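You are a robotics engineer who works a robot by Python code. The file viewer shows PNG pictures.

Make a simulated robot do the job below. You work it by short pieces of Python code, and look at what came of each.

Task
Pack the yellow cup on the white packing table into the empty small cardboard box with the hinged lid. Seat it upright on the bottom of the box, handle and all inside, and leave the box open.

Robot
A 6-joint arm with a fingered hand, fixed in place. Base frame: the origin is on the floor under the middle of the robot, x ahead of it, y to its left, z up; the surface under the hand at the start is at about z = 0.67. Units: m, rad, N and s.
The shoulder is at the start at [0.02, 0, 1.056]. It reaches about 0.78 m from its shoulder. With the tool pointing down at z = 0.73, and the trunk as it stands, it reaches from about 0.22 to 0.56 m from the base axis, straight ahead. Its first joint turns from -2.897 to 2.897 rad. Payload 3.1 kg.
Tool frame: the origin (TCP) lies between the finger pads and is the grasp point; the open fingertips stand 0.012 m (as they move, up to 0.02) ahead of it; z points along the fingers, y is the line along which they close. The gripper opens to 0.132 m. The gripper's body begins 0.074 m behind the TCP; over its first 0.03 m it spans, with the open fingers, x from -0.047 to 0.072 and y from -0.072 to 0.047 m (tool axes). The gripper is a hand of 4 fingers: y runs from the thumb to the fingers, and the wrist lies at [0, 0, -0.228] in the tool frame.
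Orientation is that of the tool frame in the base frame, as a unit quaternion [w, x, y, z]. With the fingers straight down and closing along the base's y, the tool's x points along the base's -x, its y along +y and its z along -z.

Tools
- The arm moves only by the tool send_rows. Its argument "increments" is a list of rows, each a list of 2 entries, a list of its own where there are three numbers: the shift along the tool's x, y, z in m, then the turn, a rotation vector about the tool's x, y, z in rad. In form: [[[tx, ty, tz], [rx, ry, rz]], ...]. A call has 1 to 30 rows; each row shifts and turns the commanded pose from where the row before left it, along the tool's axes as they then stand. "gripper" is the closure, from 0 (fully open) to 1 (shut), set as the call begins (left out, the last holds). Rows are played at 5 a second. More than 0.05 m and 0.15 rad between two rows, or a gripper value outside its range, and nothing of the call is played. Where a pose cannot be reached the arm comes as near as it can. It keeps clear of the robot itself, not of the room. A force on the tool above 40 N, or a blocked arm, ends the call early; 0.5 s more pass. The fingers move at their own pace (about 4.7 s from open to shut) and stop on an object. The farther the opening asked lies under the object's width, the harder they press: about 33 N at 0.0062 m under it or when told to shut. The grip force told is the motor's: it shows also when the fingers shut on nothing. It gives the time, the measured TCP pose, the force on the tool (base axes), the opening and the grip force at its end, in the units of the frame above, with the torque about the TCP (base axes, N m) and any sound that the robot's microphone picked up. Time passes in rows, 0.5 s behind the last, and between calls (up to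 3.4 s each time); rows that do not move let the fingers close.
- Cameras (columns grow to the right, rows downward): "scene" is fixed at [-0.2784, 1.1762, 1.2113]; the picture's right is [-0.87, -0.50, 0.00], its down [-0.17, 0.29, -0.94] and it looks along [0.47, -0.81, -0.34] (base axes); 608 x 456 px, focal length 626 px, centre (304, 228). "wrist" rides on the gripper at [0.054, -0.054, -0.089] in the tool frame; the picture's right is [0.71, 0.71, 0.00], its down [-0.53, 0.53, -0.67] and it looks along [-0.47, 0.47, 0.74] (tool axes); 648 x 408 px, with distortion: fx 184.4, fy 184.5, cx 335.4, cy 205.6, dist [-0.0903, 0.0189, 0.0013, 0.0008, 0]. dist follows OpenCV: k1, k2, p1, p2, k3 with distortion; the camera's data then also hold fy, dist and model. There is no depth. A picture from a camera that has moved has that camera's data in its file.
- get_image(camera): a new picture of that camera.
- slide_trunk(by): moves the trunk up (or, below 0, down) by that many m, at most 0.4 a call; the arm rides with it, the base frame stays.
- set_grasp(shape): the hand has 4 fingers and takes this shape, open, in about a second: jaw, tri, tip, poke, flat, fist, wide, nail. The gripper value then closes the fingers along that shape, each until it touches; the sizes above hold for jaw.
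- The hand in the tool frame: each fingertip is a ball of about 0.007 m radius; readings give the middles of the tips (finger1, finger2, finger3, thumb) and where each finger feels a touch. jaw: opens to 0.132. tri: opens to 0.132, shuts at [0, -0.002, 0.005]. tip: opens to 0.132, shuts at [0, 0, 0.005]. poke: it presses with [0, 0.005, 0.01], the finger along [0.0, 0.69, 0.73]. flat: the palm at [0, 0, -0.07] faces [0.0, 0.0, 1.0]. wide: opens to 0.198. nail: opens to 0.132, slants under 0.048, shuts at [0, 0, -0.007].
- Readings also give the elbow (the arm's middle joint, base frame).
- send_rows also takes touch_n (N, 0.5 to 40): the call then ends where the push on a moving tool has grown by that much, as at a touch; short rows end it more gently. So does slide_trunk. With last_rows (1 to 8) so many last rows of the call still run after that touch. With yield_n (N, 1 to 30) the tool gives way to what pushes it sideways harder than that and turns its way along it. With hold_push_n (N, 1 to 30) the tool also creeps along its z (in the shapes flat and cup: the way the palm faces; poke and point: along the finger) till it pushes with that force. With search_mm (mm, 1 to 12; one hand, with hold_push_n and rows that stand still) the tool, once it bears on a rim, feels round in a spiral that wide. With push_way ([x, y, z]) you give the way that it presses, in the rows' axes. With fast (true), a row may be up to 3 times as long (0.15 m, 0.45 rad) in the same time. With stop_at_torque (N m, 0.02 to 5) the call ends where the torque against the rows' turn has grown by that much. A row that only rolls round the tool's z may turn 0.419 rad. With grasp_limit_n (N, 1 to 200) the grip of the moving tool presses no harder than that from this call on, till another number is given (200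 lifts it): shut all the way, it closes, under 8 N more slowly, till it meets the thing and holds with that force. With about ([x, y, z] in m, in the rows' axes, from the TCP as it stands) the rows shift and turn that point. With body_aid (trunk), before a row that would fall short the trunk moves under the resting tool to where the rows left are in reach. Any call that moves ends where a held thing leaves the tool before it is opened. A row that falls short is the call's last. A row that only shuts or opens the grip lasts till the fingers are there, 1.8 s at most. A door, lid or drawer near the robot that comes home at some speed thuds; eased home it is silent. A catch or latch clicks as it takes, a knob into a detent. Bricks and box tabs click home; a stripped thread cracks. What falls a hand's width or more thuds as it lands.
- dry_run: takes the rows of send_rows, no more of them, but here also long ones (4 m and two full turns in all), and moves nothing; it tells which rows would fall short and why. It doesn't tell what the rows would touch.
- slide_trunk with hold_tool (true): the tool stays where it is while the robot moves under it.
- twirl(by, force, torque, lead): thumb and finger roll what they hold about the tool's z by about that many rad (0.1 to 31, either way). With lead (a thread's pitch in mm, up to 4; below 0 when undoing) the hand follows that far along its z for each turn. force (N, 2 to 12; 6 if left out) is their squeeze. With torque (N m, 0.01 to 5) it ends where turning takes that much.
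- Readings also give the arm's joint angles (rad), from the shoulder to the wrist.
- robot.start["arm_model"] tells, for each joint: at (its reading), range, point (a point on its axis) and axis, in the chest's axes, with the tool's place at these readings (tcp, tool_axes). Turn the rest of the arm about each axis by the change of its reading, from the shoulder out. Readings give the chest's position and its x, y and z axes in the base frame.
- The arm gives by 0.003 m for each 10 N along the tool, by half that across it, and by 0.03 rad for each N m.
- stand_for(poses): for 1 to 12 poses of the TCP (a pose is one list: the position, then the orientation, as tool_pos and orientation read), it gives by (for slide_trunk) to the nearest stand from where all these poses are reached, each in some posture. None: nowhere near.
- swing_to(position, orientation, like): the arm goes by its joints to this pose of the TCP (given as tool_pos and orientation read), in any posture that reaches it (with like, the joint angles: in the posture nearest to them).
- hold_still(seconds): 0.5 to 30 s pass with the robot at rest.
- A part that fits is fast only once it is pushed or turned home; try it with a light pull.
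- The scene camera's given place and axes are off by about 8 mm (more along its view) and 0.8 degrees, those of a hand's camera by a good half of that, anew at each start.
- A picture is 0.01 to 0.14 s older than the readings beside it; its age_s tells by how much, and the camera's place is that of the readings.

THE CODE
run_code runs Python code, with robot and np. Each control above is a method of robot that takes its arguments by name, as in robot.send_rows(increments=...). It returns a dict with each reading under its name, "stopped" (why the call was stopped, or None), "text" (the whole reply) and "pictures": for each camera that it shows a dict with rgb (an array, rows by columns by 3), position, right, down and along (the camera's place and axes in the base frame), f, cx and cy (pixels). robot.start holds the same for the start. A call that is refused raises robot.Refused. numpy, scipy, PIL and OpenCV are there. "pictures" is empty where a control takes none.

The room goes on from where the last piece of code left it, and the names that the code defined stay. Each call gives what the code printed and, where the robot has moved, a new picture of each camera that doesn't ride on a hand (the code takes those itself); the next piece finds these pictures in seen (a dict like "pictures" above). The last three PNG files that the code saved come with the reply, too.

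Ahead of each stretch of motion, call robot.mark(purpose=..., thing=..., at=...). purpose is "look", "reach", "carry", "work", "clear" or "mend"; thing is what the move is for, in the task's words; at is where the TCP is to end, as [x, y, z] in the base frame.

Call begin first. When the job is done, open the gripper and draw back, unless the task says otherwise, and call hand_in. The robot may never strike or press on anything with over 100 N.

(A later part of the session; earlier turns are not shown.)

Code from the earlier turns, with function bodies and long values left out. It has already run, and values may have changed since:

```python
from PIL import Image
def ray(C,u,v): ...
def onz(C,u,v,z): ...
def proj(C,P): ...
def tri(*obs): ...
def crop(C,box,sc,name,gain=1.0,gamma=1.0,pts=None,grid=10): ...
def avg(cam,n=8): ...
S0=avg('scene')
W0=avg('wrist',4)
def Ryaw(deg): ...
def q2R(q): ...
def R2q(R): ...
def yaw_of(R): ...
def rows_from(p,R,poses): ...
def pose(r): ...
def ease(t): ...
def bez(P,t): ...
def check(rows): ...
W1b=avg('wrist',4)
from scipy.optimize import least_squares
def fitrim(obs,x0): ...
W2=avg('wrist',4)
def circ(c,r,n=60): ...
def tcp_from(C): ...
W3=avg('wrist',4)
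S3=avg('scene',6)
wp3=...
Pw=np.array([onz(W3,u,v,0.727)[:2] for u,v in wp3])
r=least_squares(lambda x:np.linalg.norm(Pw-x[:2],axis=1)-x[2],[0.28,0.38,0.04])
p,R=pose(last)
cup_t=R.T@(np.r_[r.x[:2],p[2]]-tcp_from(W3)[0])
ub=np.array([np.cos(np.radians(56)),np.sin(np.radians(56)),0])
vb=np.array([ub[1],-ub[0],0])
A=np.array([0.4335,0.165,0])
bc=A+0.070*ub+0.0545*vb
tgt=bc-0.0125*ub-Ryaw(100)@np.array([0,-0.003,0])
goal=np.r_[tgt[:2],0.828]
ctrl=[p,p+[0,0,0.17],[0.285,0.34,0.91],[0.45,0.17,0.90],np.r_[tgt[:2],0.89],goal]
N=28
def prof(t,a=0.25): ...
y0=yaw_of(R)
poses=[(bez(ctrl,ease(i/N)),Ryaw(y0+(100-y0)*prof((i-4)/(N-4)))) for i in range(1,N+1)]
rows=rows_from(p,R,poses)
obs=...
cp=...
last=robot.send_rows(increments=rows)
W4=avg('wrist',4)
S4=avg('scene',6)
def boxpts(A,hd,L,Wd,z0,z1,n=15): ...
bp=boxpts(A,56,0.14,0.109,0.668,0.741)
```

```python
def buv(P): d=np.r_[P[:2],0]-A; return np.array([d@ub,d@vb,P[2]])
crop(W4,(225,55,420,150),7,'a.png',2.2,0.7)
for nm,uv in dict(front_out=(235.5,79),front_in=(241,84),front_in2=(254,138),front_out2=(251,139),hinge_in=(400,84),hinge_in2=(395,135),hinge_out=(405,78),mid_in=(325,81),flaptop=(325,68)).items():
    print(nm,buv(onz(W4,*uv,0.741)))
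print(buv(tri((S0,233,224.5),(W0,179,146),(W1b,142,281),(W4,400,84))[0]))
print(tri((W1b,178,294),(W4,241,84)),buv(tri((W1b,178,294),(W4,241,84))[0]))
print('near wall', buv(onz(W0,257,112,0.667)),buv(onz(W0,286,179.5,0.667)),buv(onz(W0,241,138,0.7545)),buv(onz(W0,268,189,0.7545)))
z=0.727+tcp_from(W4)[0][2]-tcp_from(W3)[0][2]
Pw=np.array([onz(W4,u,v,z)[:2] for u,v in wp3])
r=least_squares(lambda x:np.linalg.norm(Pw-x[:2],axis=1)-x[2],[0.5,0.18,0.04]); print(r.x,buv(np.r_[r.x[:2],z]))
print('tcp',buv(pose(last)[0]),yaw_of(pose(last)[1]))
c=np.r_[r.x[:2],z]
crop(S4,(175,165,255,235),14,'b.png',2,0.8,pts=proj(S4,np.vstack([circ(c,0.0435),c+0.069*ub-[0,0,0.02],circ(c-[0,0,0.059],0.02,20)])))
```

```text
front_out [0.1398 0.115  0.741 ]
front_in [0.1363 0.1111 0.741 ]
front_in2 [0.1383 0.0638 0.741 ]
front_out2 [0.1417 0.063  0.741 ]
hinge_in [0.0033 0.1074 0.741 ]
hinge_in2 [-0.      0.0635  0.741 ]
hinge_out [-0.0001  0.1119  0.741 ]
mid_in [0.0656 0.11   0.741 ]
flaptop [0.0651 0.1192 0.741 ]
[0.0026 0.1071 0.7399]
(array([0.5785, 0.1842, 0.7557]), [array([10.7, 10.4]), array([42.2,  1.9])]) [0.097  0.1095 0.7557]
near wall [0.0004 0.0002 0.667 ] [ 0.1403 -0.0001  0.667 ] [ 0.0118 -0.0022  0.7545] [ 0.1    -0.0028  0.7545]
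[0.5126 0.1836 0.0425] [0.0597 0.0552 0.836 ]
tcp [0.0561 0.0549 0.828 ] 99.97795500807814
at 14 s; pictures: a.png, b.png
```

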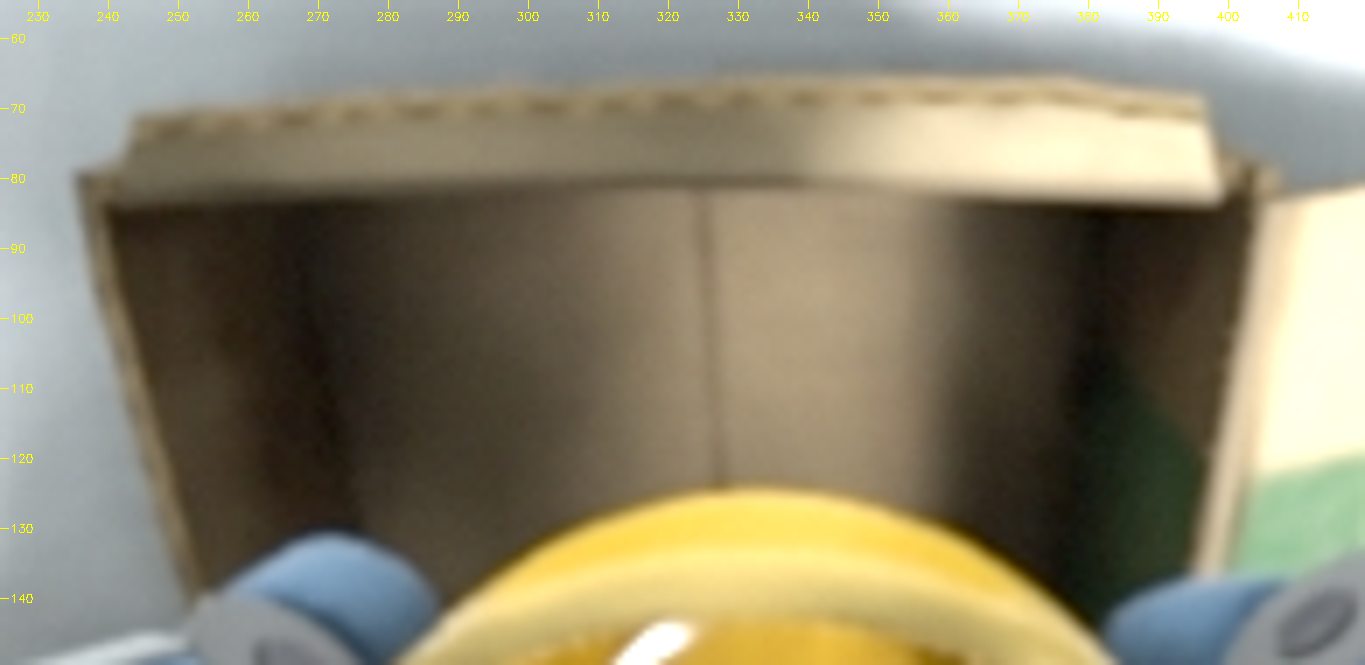

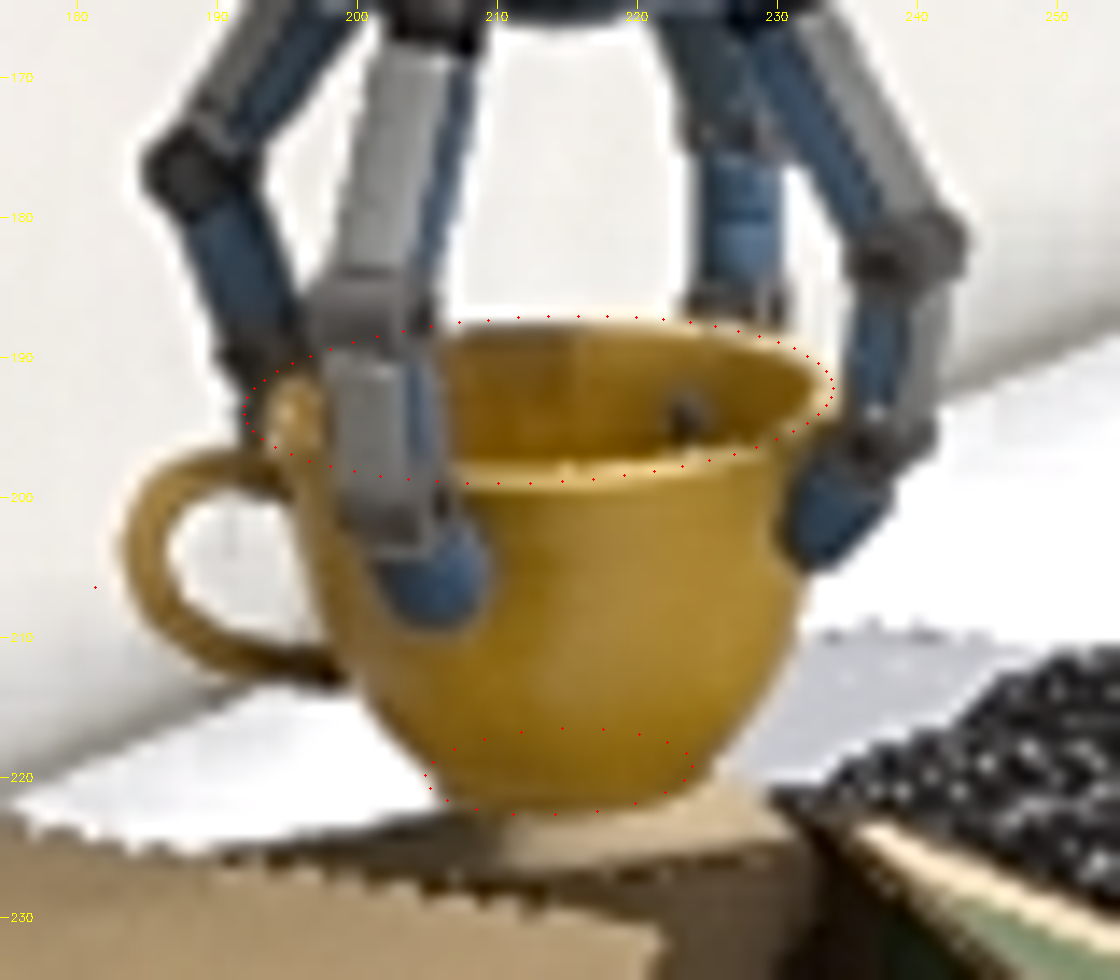

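```python
p,R=pose(last)
robot.mark(purpose='carry',thing='yellow cup',at=[0.511,0.181,0.723])
N=6
poses=[(p+np.array([0.0003,0.0004,-0.058])*ease(i/N),R) for i in range(1,N+1)]
rows=rows_from(p,R,poses); check(rows)
last=robot.send_rows(increments=rows)
print(last['tool_pos'],last['ft_force'],last['stopped'],buv(pose(last)[0]))
e=buv(pose(last)[0])[:2]-[0.057,0.055]
if last['stopped'] is None and np.abs(e).max()<0.004 and last['ft_force'][2]<0.5:
    d=(R.T@np.array([0,0,-1.]))
    rows=[[(d*s).tolist(),[0,0,0]] for s in [0.005]*8+[0.003]+[0.002]*5]
    last=robot.send_rows(increments=rows,touch_n=3)
print(last['text'])
W5=avg('wrist',4); S5=avg('scene',6)
crop(W5,(120,40,520,320),3,'a.png',1.5,0.7)
crop(S5,(150,170,310,300),7,'b.png',2,0.8,pts=proj(S5,bp))
print(tcp_from(W5)[0],buv(pose(last)[0]))
```

```text
rows 6 0.014 0.0
[0.5104, 0.1834, 0.7704] [0.7, 0.6, -1.9] None [0.0583 0.0535 0.7704]
time_s: 19.4
tool_pos: [0.51, 0.1825, 0.722]
orientation: [0.001, 0.765, -0.643, 0.002]
ft_force: [-1.2, 0.0, -0.5]
moment: [0.02, -0.01, 0.01]
finger_gap: 0.0738
finger_force: 18.0
shape: jaw
fingertips: [[0.0418, 0.0004, 0.0045], [0.0005, 0.0386, 0.0052], [-0.0418, -0.0001, 0.0046], [0.0001, -0.0471, 0.0052]]
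touch: [[0.039, -0.0011, 0.004], [0.0002, 0.0347, 0.0045], [-0.0393, -0.0018, 0.0036], [0.0, -0.0444, -0.0017]]
joint angles: [-0.358, 1.393, 0.0, 0.756, -0.003, 0.99, -2.955]
elbow: [0.2803, 0.0988, 1.0706]
joints allow a turn about the tool's z of: [5.934, 0.0]
trunk travel left (down, up): [-0.18, 0.206]
chest position: [0.0016, 0.0009, 1.0543]
chest axes: [[1.0, 0.0, -0.0016], [0.0, 1.0, -0.0013], [0.0016, 0.0013, 1.0]]
stopped in row 14: the force on the tool changed by as much as was asked; the commanded pose now lies on the row's line, as far along as the tool got
[0.5131 0.183  0.7226] [0.0573 0.0536 0.722 ]
at 19 s; pictures: scene, a.png, b.png
```

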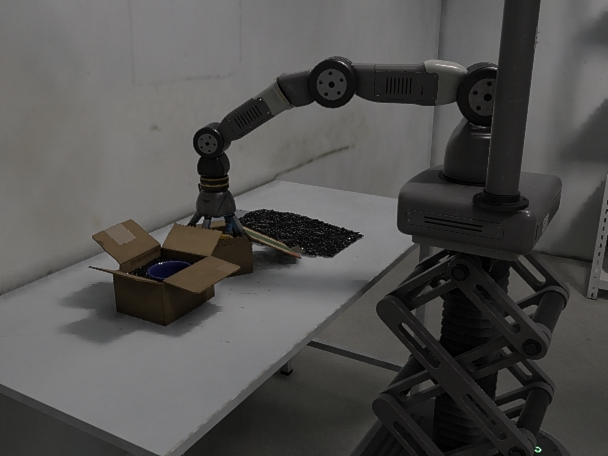

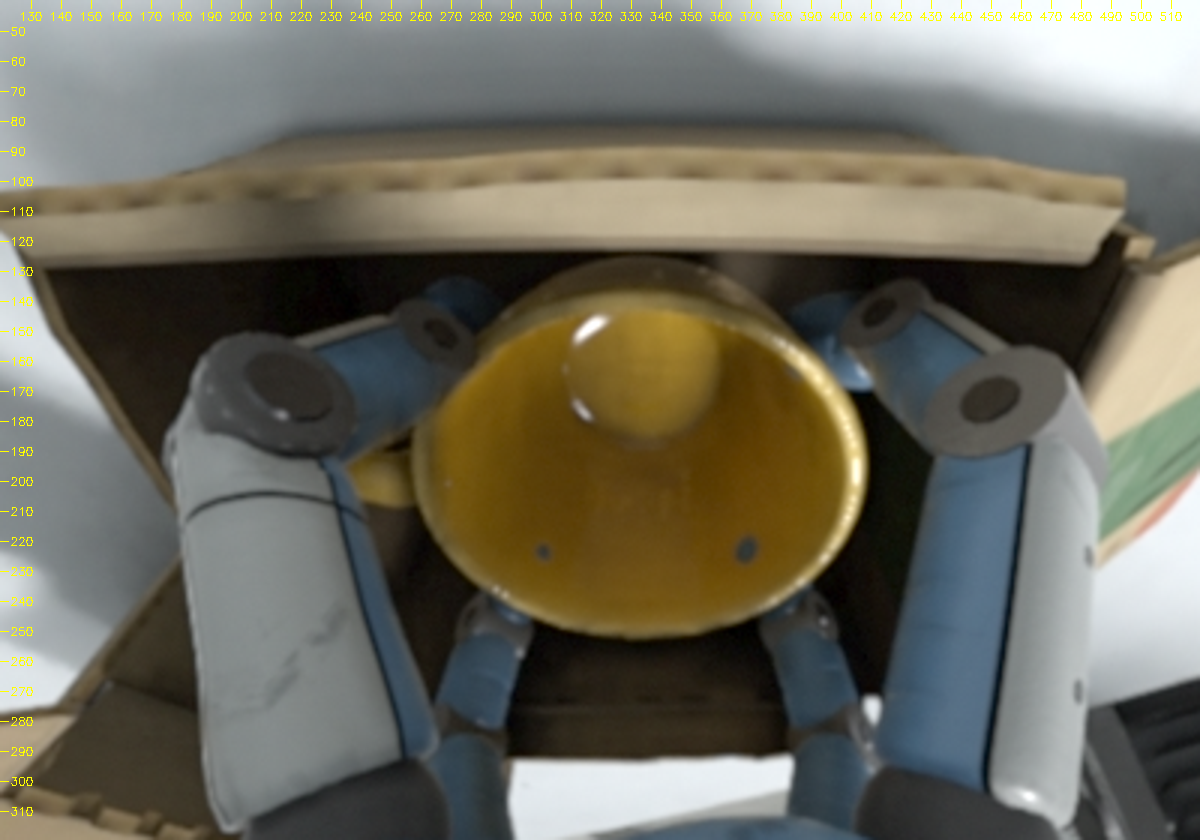

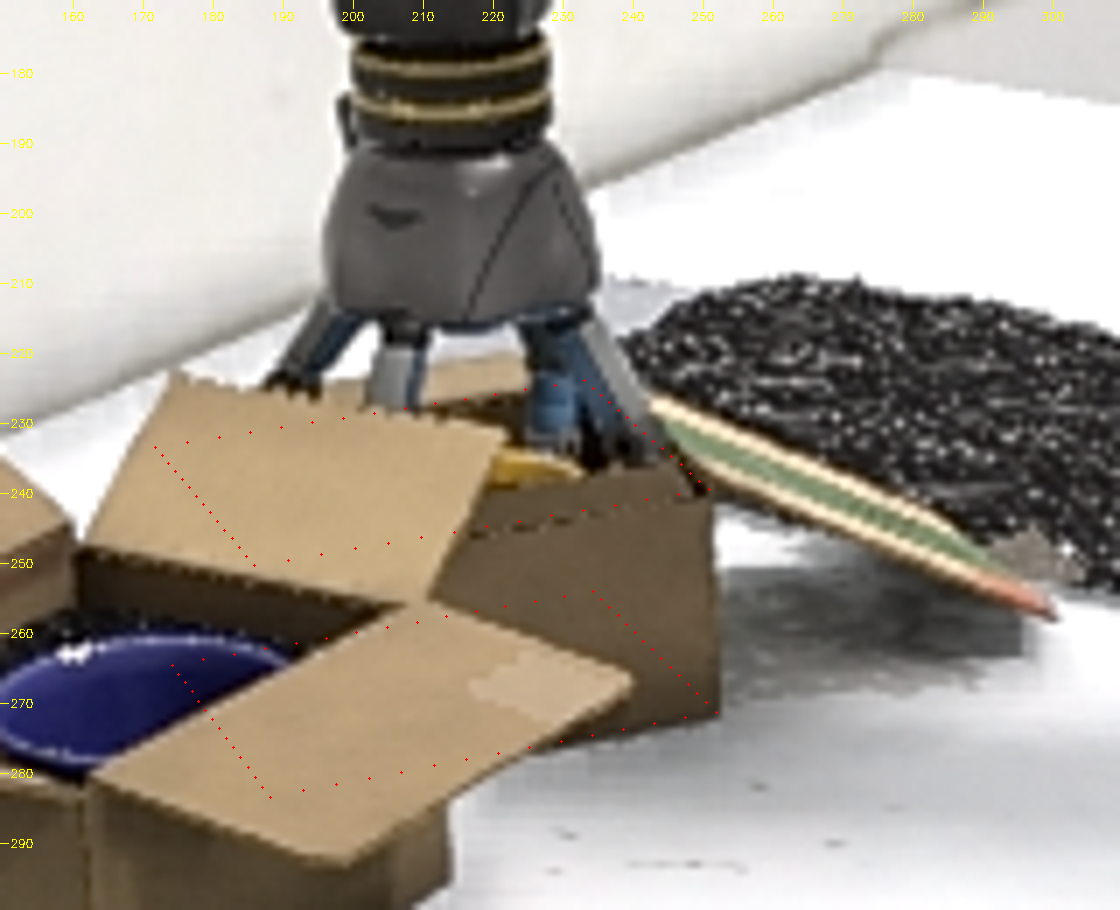

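```python
robot.mark(purpose='clear',thing='yellow cup',at=[0.495,0.17,0.87])
last=robot.send_rows(increments=[[[0,0,0],[0,0,0]]],gripper=0.255)
print(last['text'])
W6=avg('wrist',3)
crop(W6,(120,40,520,320),3,'a.png',1.5,0.7)
```

```text
time_s: 20.8
tool_pos: [0.5102, 0.1828, 0.7219]
orientation: [0.001, 0.765, -0.643, 0.002]
ft_force: [0.0, -0.4, 1.5]
mean force: [0.33, -0.01, -0.57]
moment: [0.0, -0.02, 0.01]
finger_gap: 0.0975
finger_force: 0.0
shape: jaw
fingertips: [[0.0558, 0.0002, 0.0048], [0.0004, 0.0557, 0.0052], [-0.0556, -0.0001, 0.0052], [-0.0003, -0.0567, 0.0046]]
touch: [-, [-0.0047, 0.067, -0.0124], -, -]
joint angles: [-0.358, 1.395, 0.0, 0.75, -0.003, 0.993, -2.955]
elbow: [0.2803, 0.0988, 1.0706]
joints allow a turn about the tool's z of: [5.934, 0.0]
trunk travel left (down, up): [-0.18, 0.206]
chest position: [0.0016, 0.0008, 1.0543]
chest axes: [[1.0, 0.0, -0.0016], [0.0, 1.0, -0.0013], [0.0016, 0.0013, 1.0]]
at 21 s; pictures: scene, a.png
```

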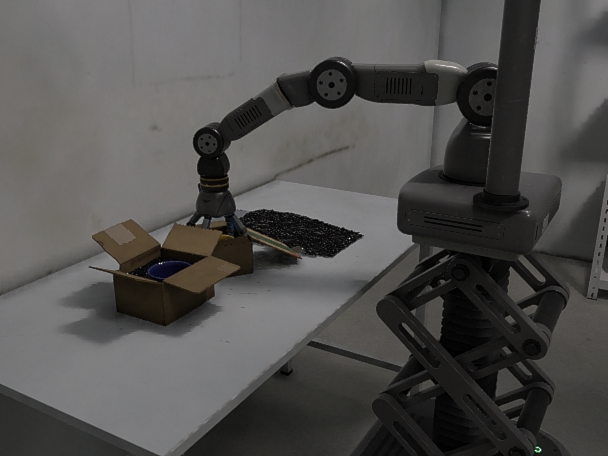

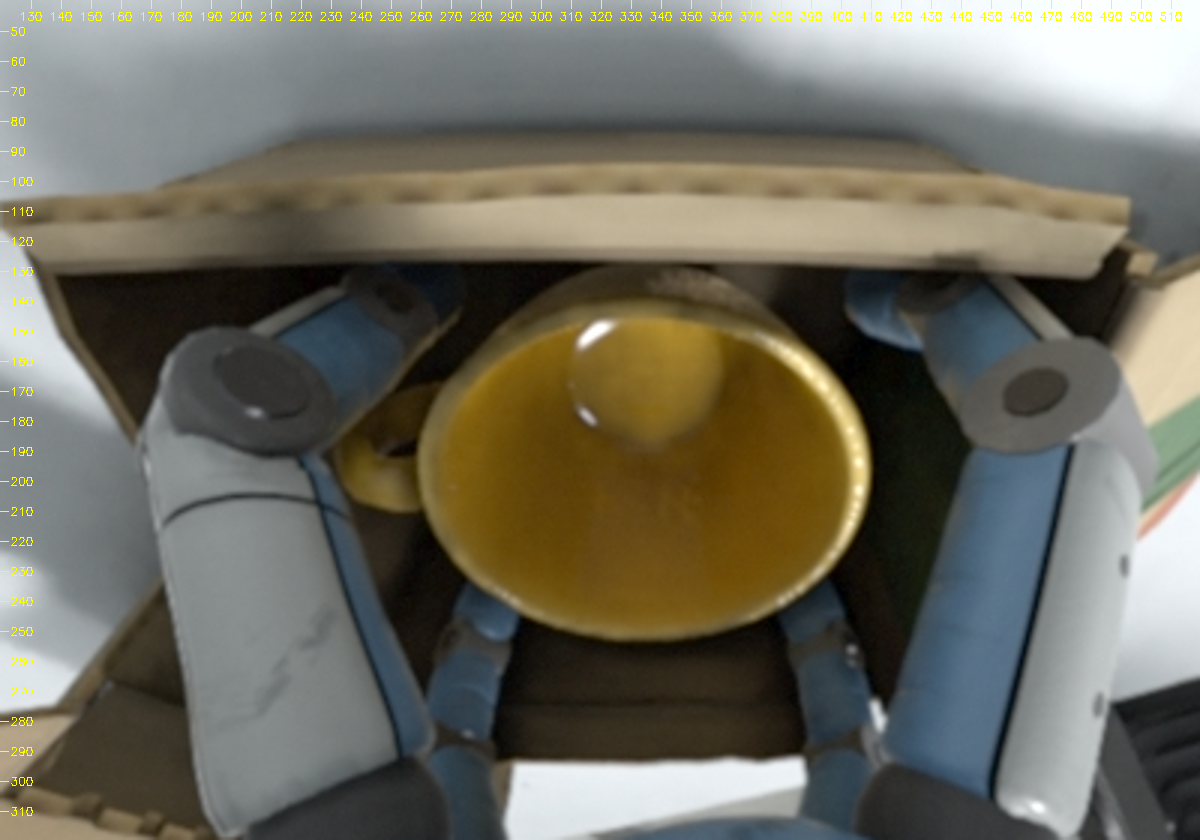

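```python
p,R=pose(last)
robot.mark(purpose='clear',thing='yellow cup',at=[0.5,0.175,0.88])
dz=[0.003,0.010,0.020,0.033,0.049,0.067,0.085]
poses=[(p+vb*min(0.0015,0.001*(i+1))+[0,0,z],R) for i,z in enumerate(dz)]
rows=rows_from(p,R,poses); check(rows)
last=robot.send_rows(increments=rows)
print(last['text'])
if last['stopped'] is None and 'touch' not in last:
    p1=poses[-1][0]; g=np.array([0.5,0.175,0.88])
    poses=[(p1+(g-p1)*t,R) for t in (0.25,0.55,0.8,0.95,1.0)]
    last=robot.send_rows(increments=rows_from(p1,R,poses),gripper=0.0)
    print(last['text'])
W7=avg('wrist',4); S7=avg('scene',6)
crop(W7,(220,50,460,230),5,'a.png',1.6,0.7,pts=proj(W7,bp[60:]))
crop(S7,(80,170,380,340),4,'b.png',2,0.8)
d=np.abs(S7['rgb']-S0['rgb']).max(2)
Image.fromarray(np.clip(d*5,0,255).astype(np.uint8)).crop((60,170,400,400)).resize((1020,690)).save('c.png')
```

```text
rows 7 0.018 0.0
time_s: 22.6
tool_pos: [0.5099, 0.183, 0.8069]
orientation: [0.001, 0.765, -0.643, 0.002]
ft_force: [0.2, 0.2, -0.3]
moment: [-0.02, 0.01, 0.0]
finger_gap: 0.0976
finger_force: 0.1
shape: jaw
fingertips: [[0.0558, 0.0002, 0.0048], [0.0004, 0.0557, 0.0052], [-0.0556, -0.0001, 0.0052], [-0.0003, -0.0567, 0.0046]]
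joint angles: [-0.358, 1.164, 0.0, 0.894, -0.003, 1.079, -2.955]
elbow: [0.2671, 0.0923, 1.1321]
joints allow a turn about the tool's z of: [5.934, 0.0]
trunk travel left (down, up): [-0.18, 0.206]
chest position: [0.0013, 0.0008, 1.0543]
chest axes: [[1.0, 0.0, -0.0014], [0.0, 1.0, -0.0013], [0.0014, 0.0013, 1.0]]
time_s: 23.9
tool_pos: [0.4998, 0.1747, 0.8806]
orientation: [0.001, 0.765, -0.643, 0.002]
ft_force: [0.3, 0.2, -0.9]
moment: [-0.02, -0.02, 0.0]
finger_gap: 0.1313
finger_force: 0.0
shape: jaw
fingertips: [[0.072, 0.0004, 0.0049], [-0.0003, 0.0726, 0.0046], [-0.0723, -0.0002, 0.0052], [0.0001, -0.0713, 0.0057]]
joint angles: [-0.349, 0.97, 0.0, 0.995, -0.003, 1.173, -2.964]
elbow: [0.2521, 0.0822, 1.1781]
joints allow a turn about the tool's z of: [5.934, 0.0]
trunk travel left (down, up): [-0.18, 0.206]
chest position: [0.0014, 0.0008, 1.0543]
chest axes: [[1.0, 0.0, -0.0014], [0.0, 1.0, -0.0012], [0.0014, 0.0012, 1.0]]
at 24 s; pictures: scene, a.png, b.png, c.png
```

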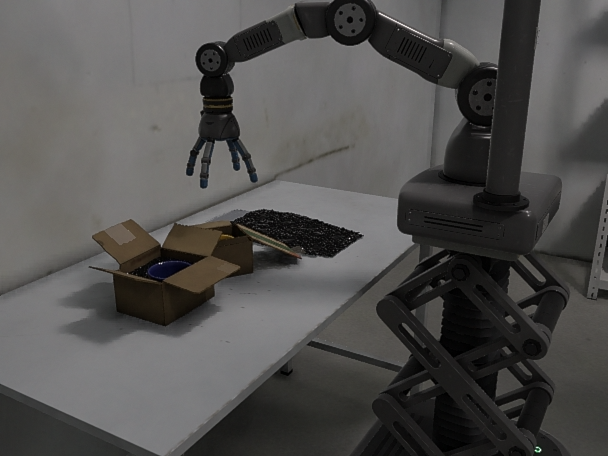

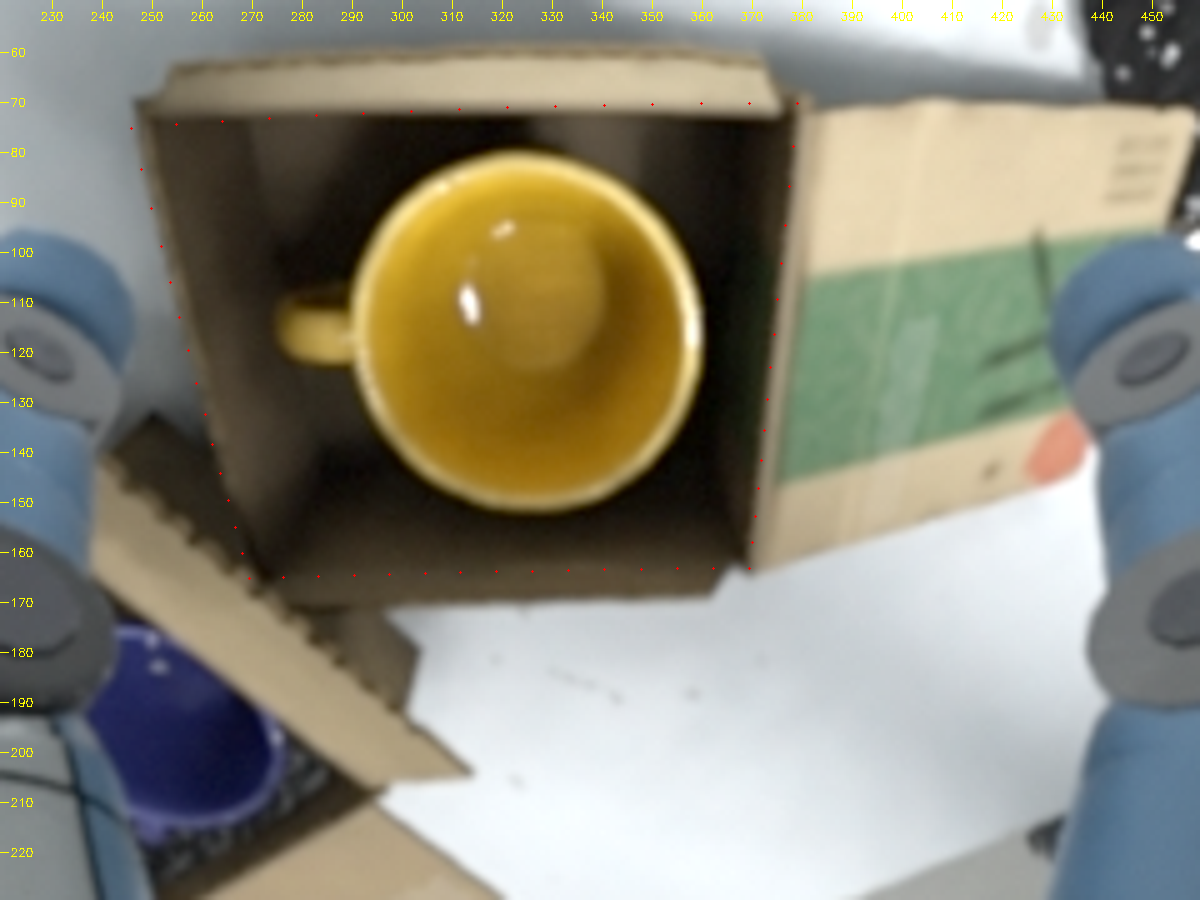

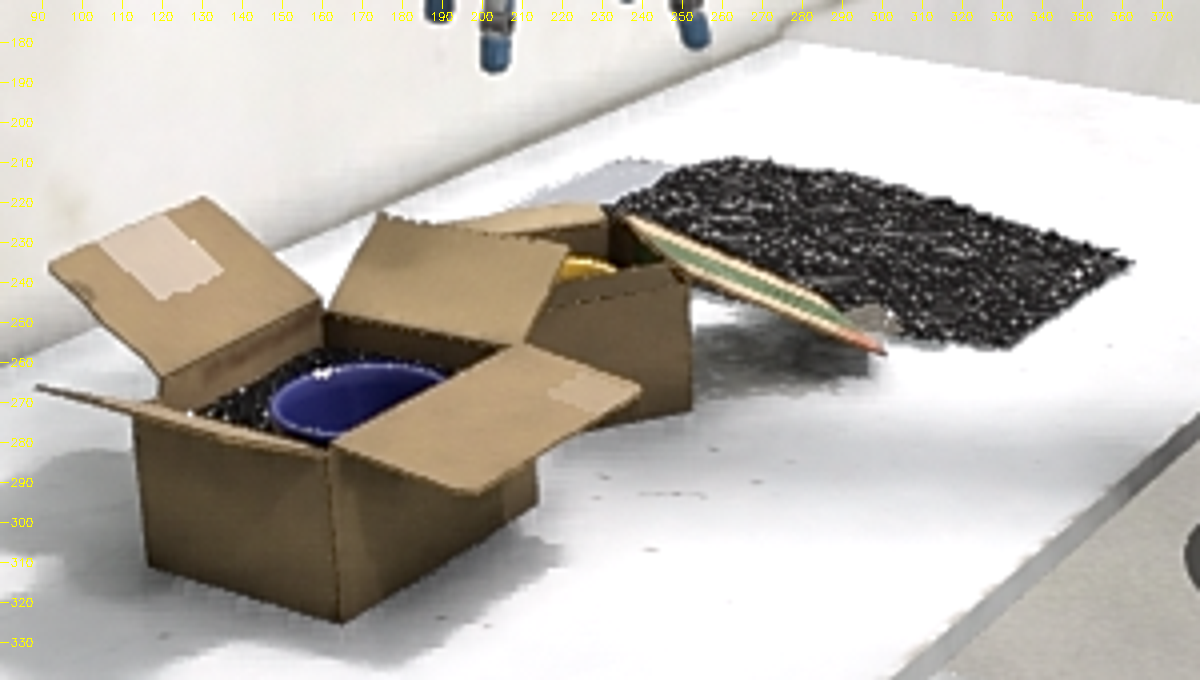

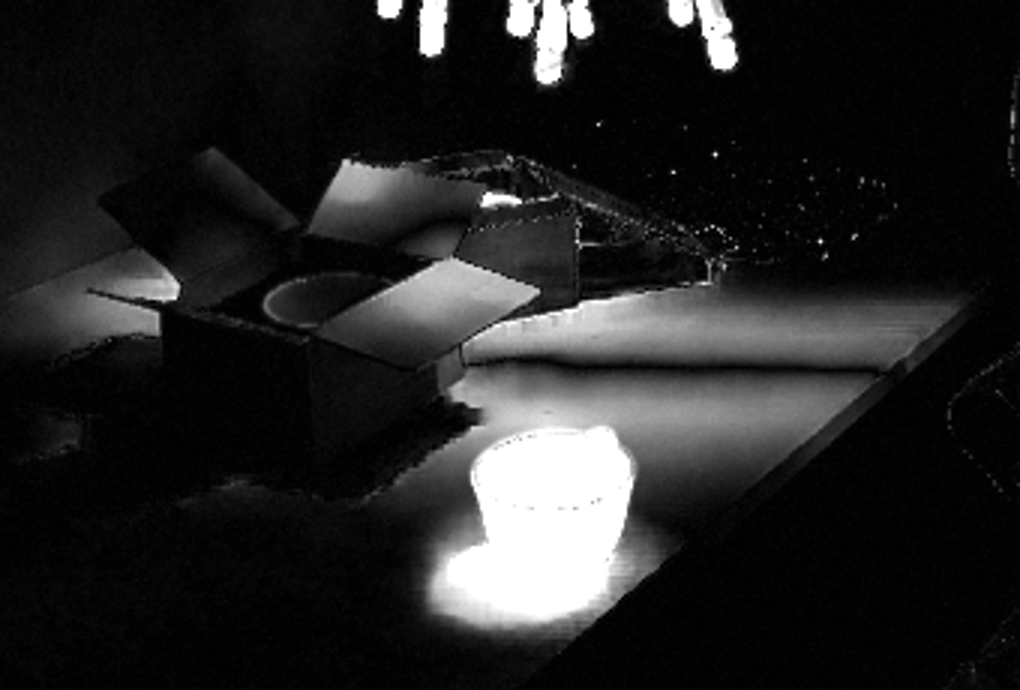

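Request:
hand_in()

```text
Handed in.
```

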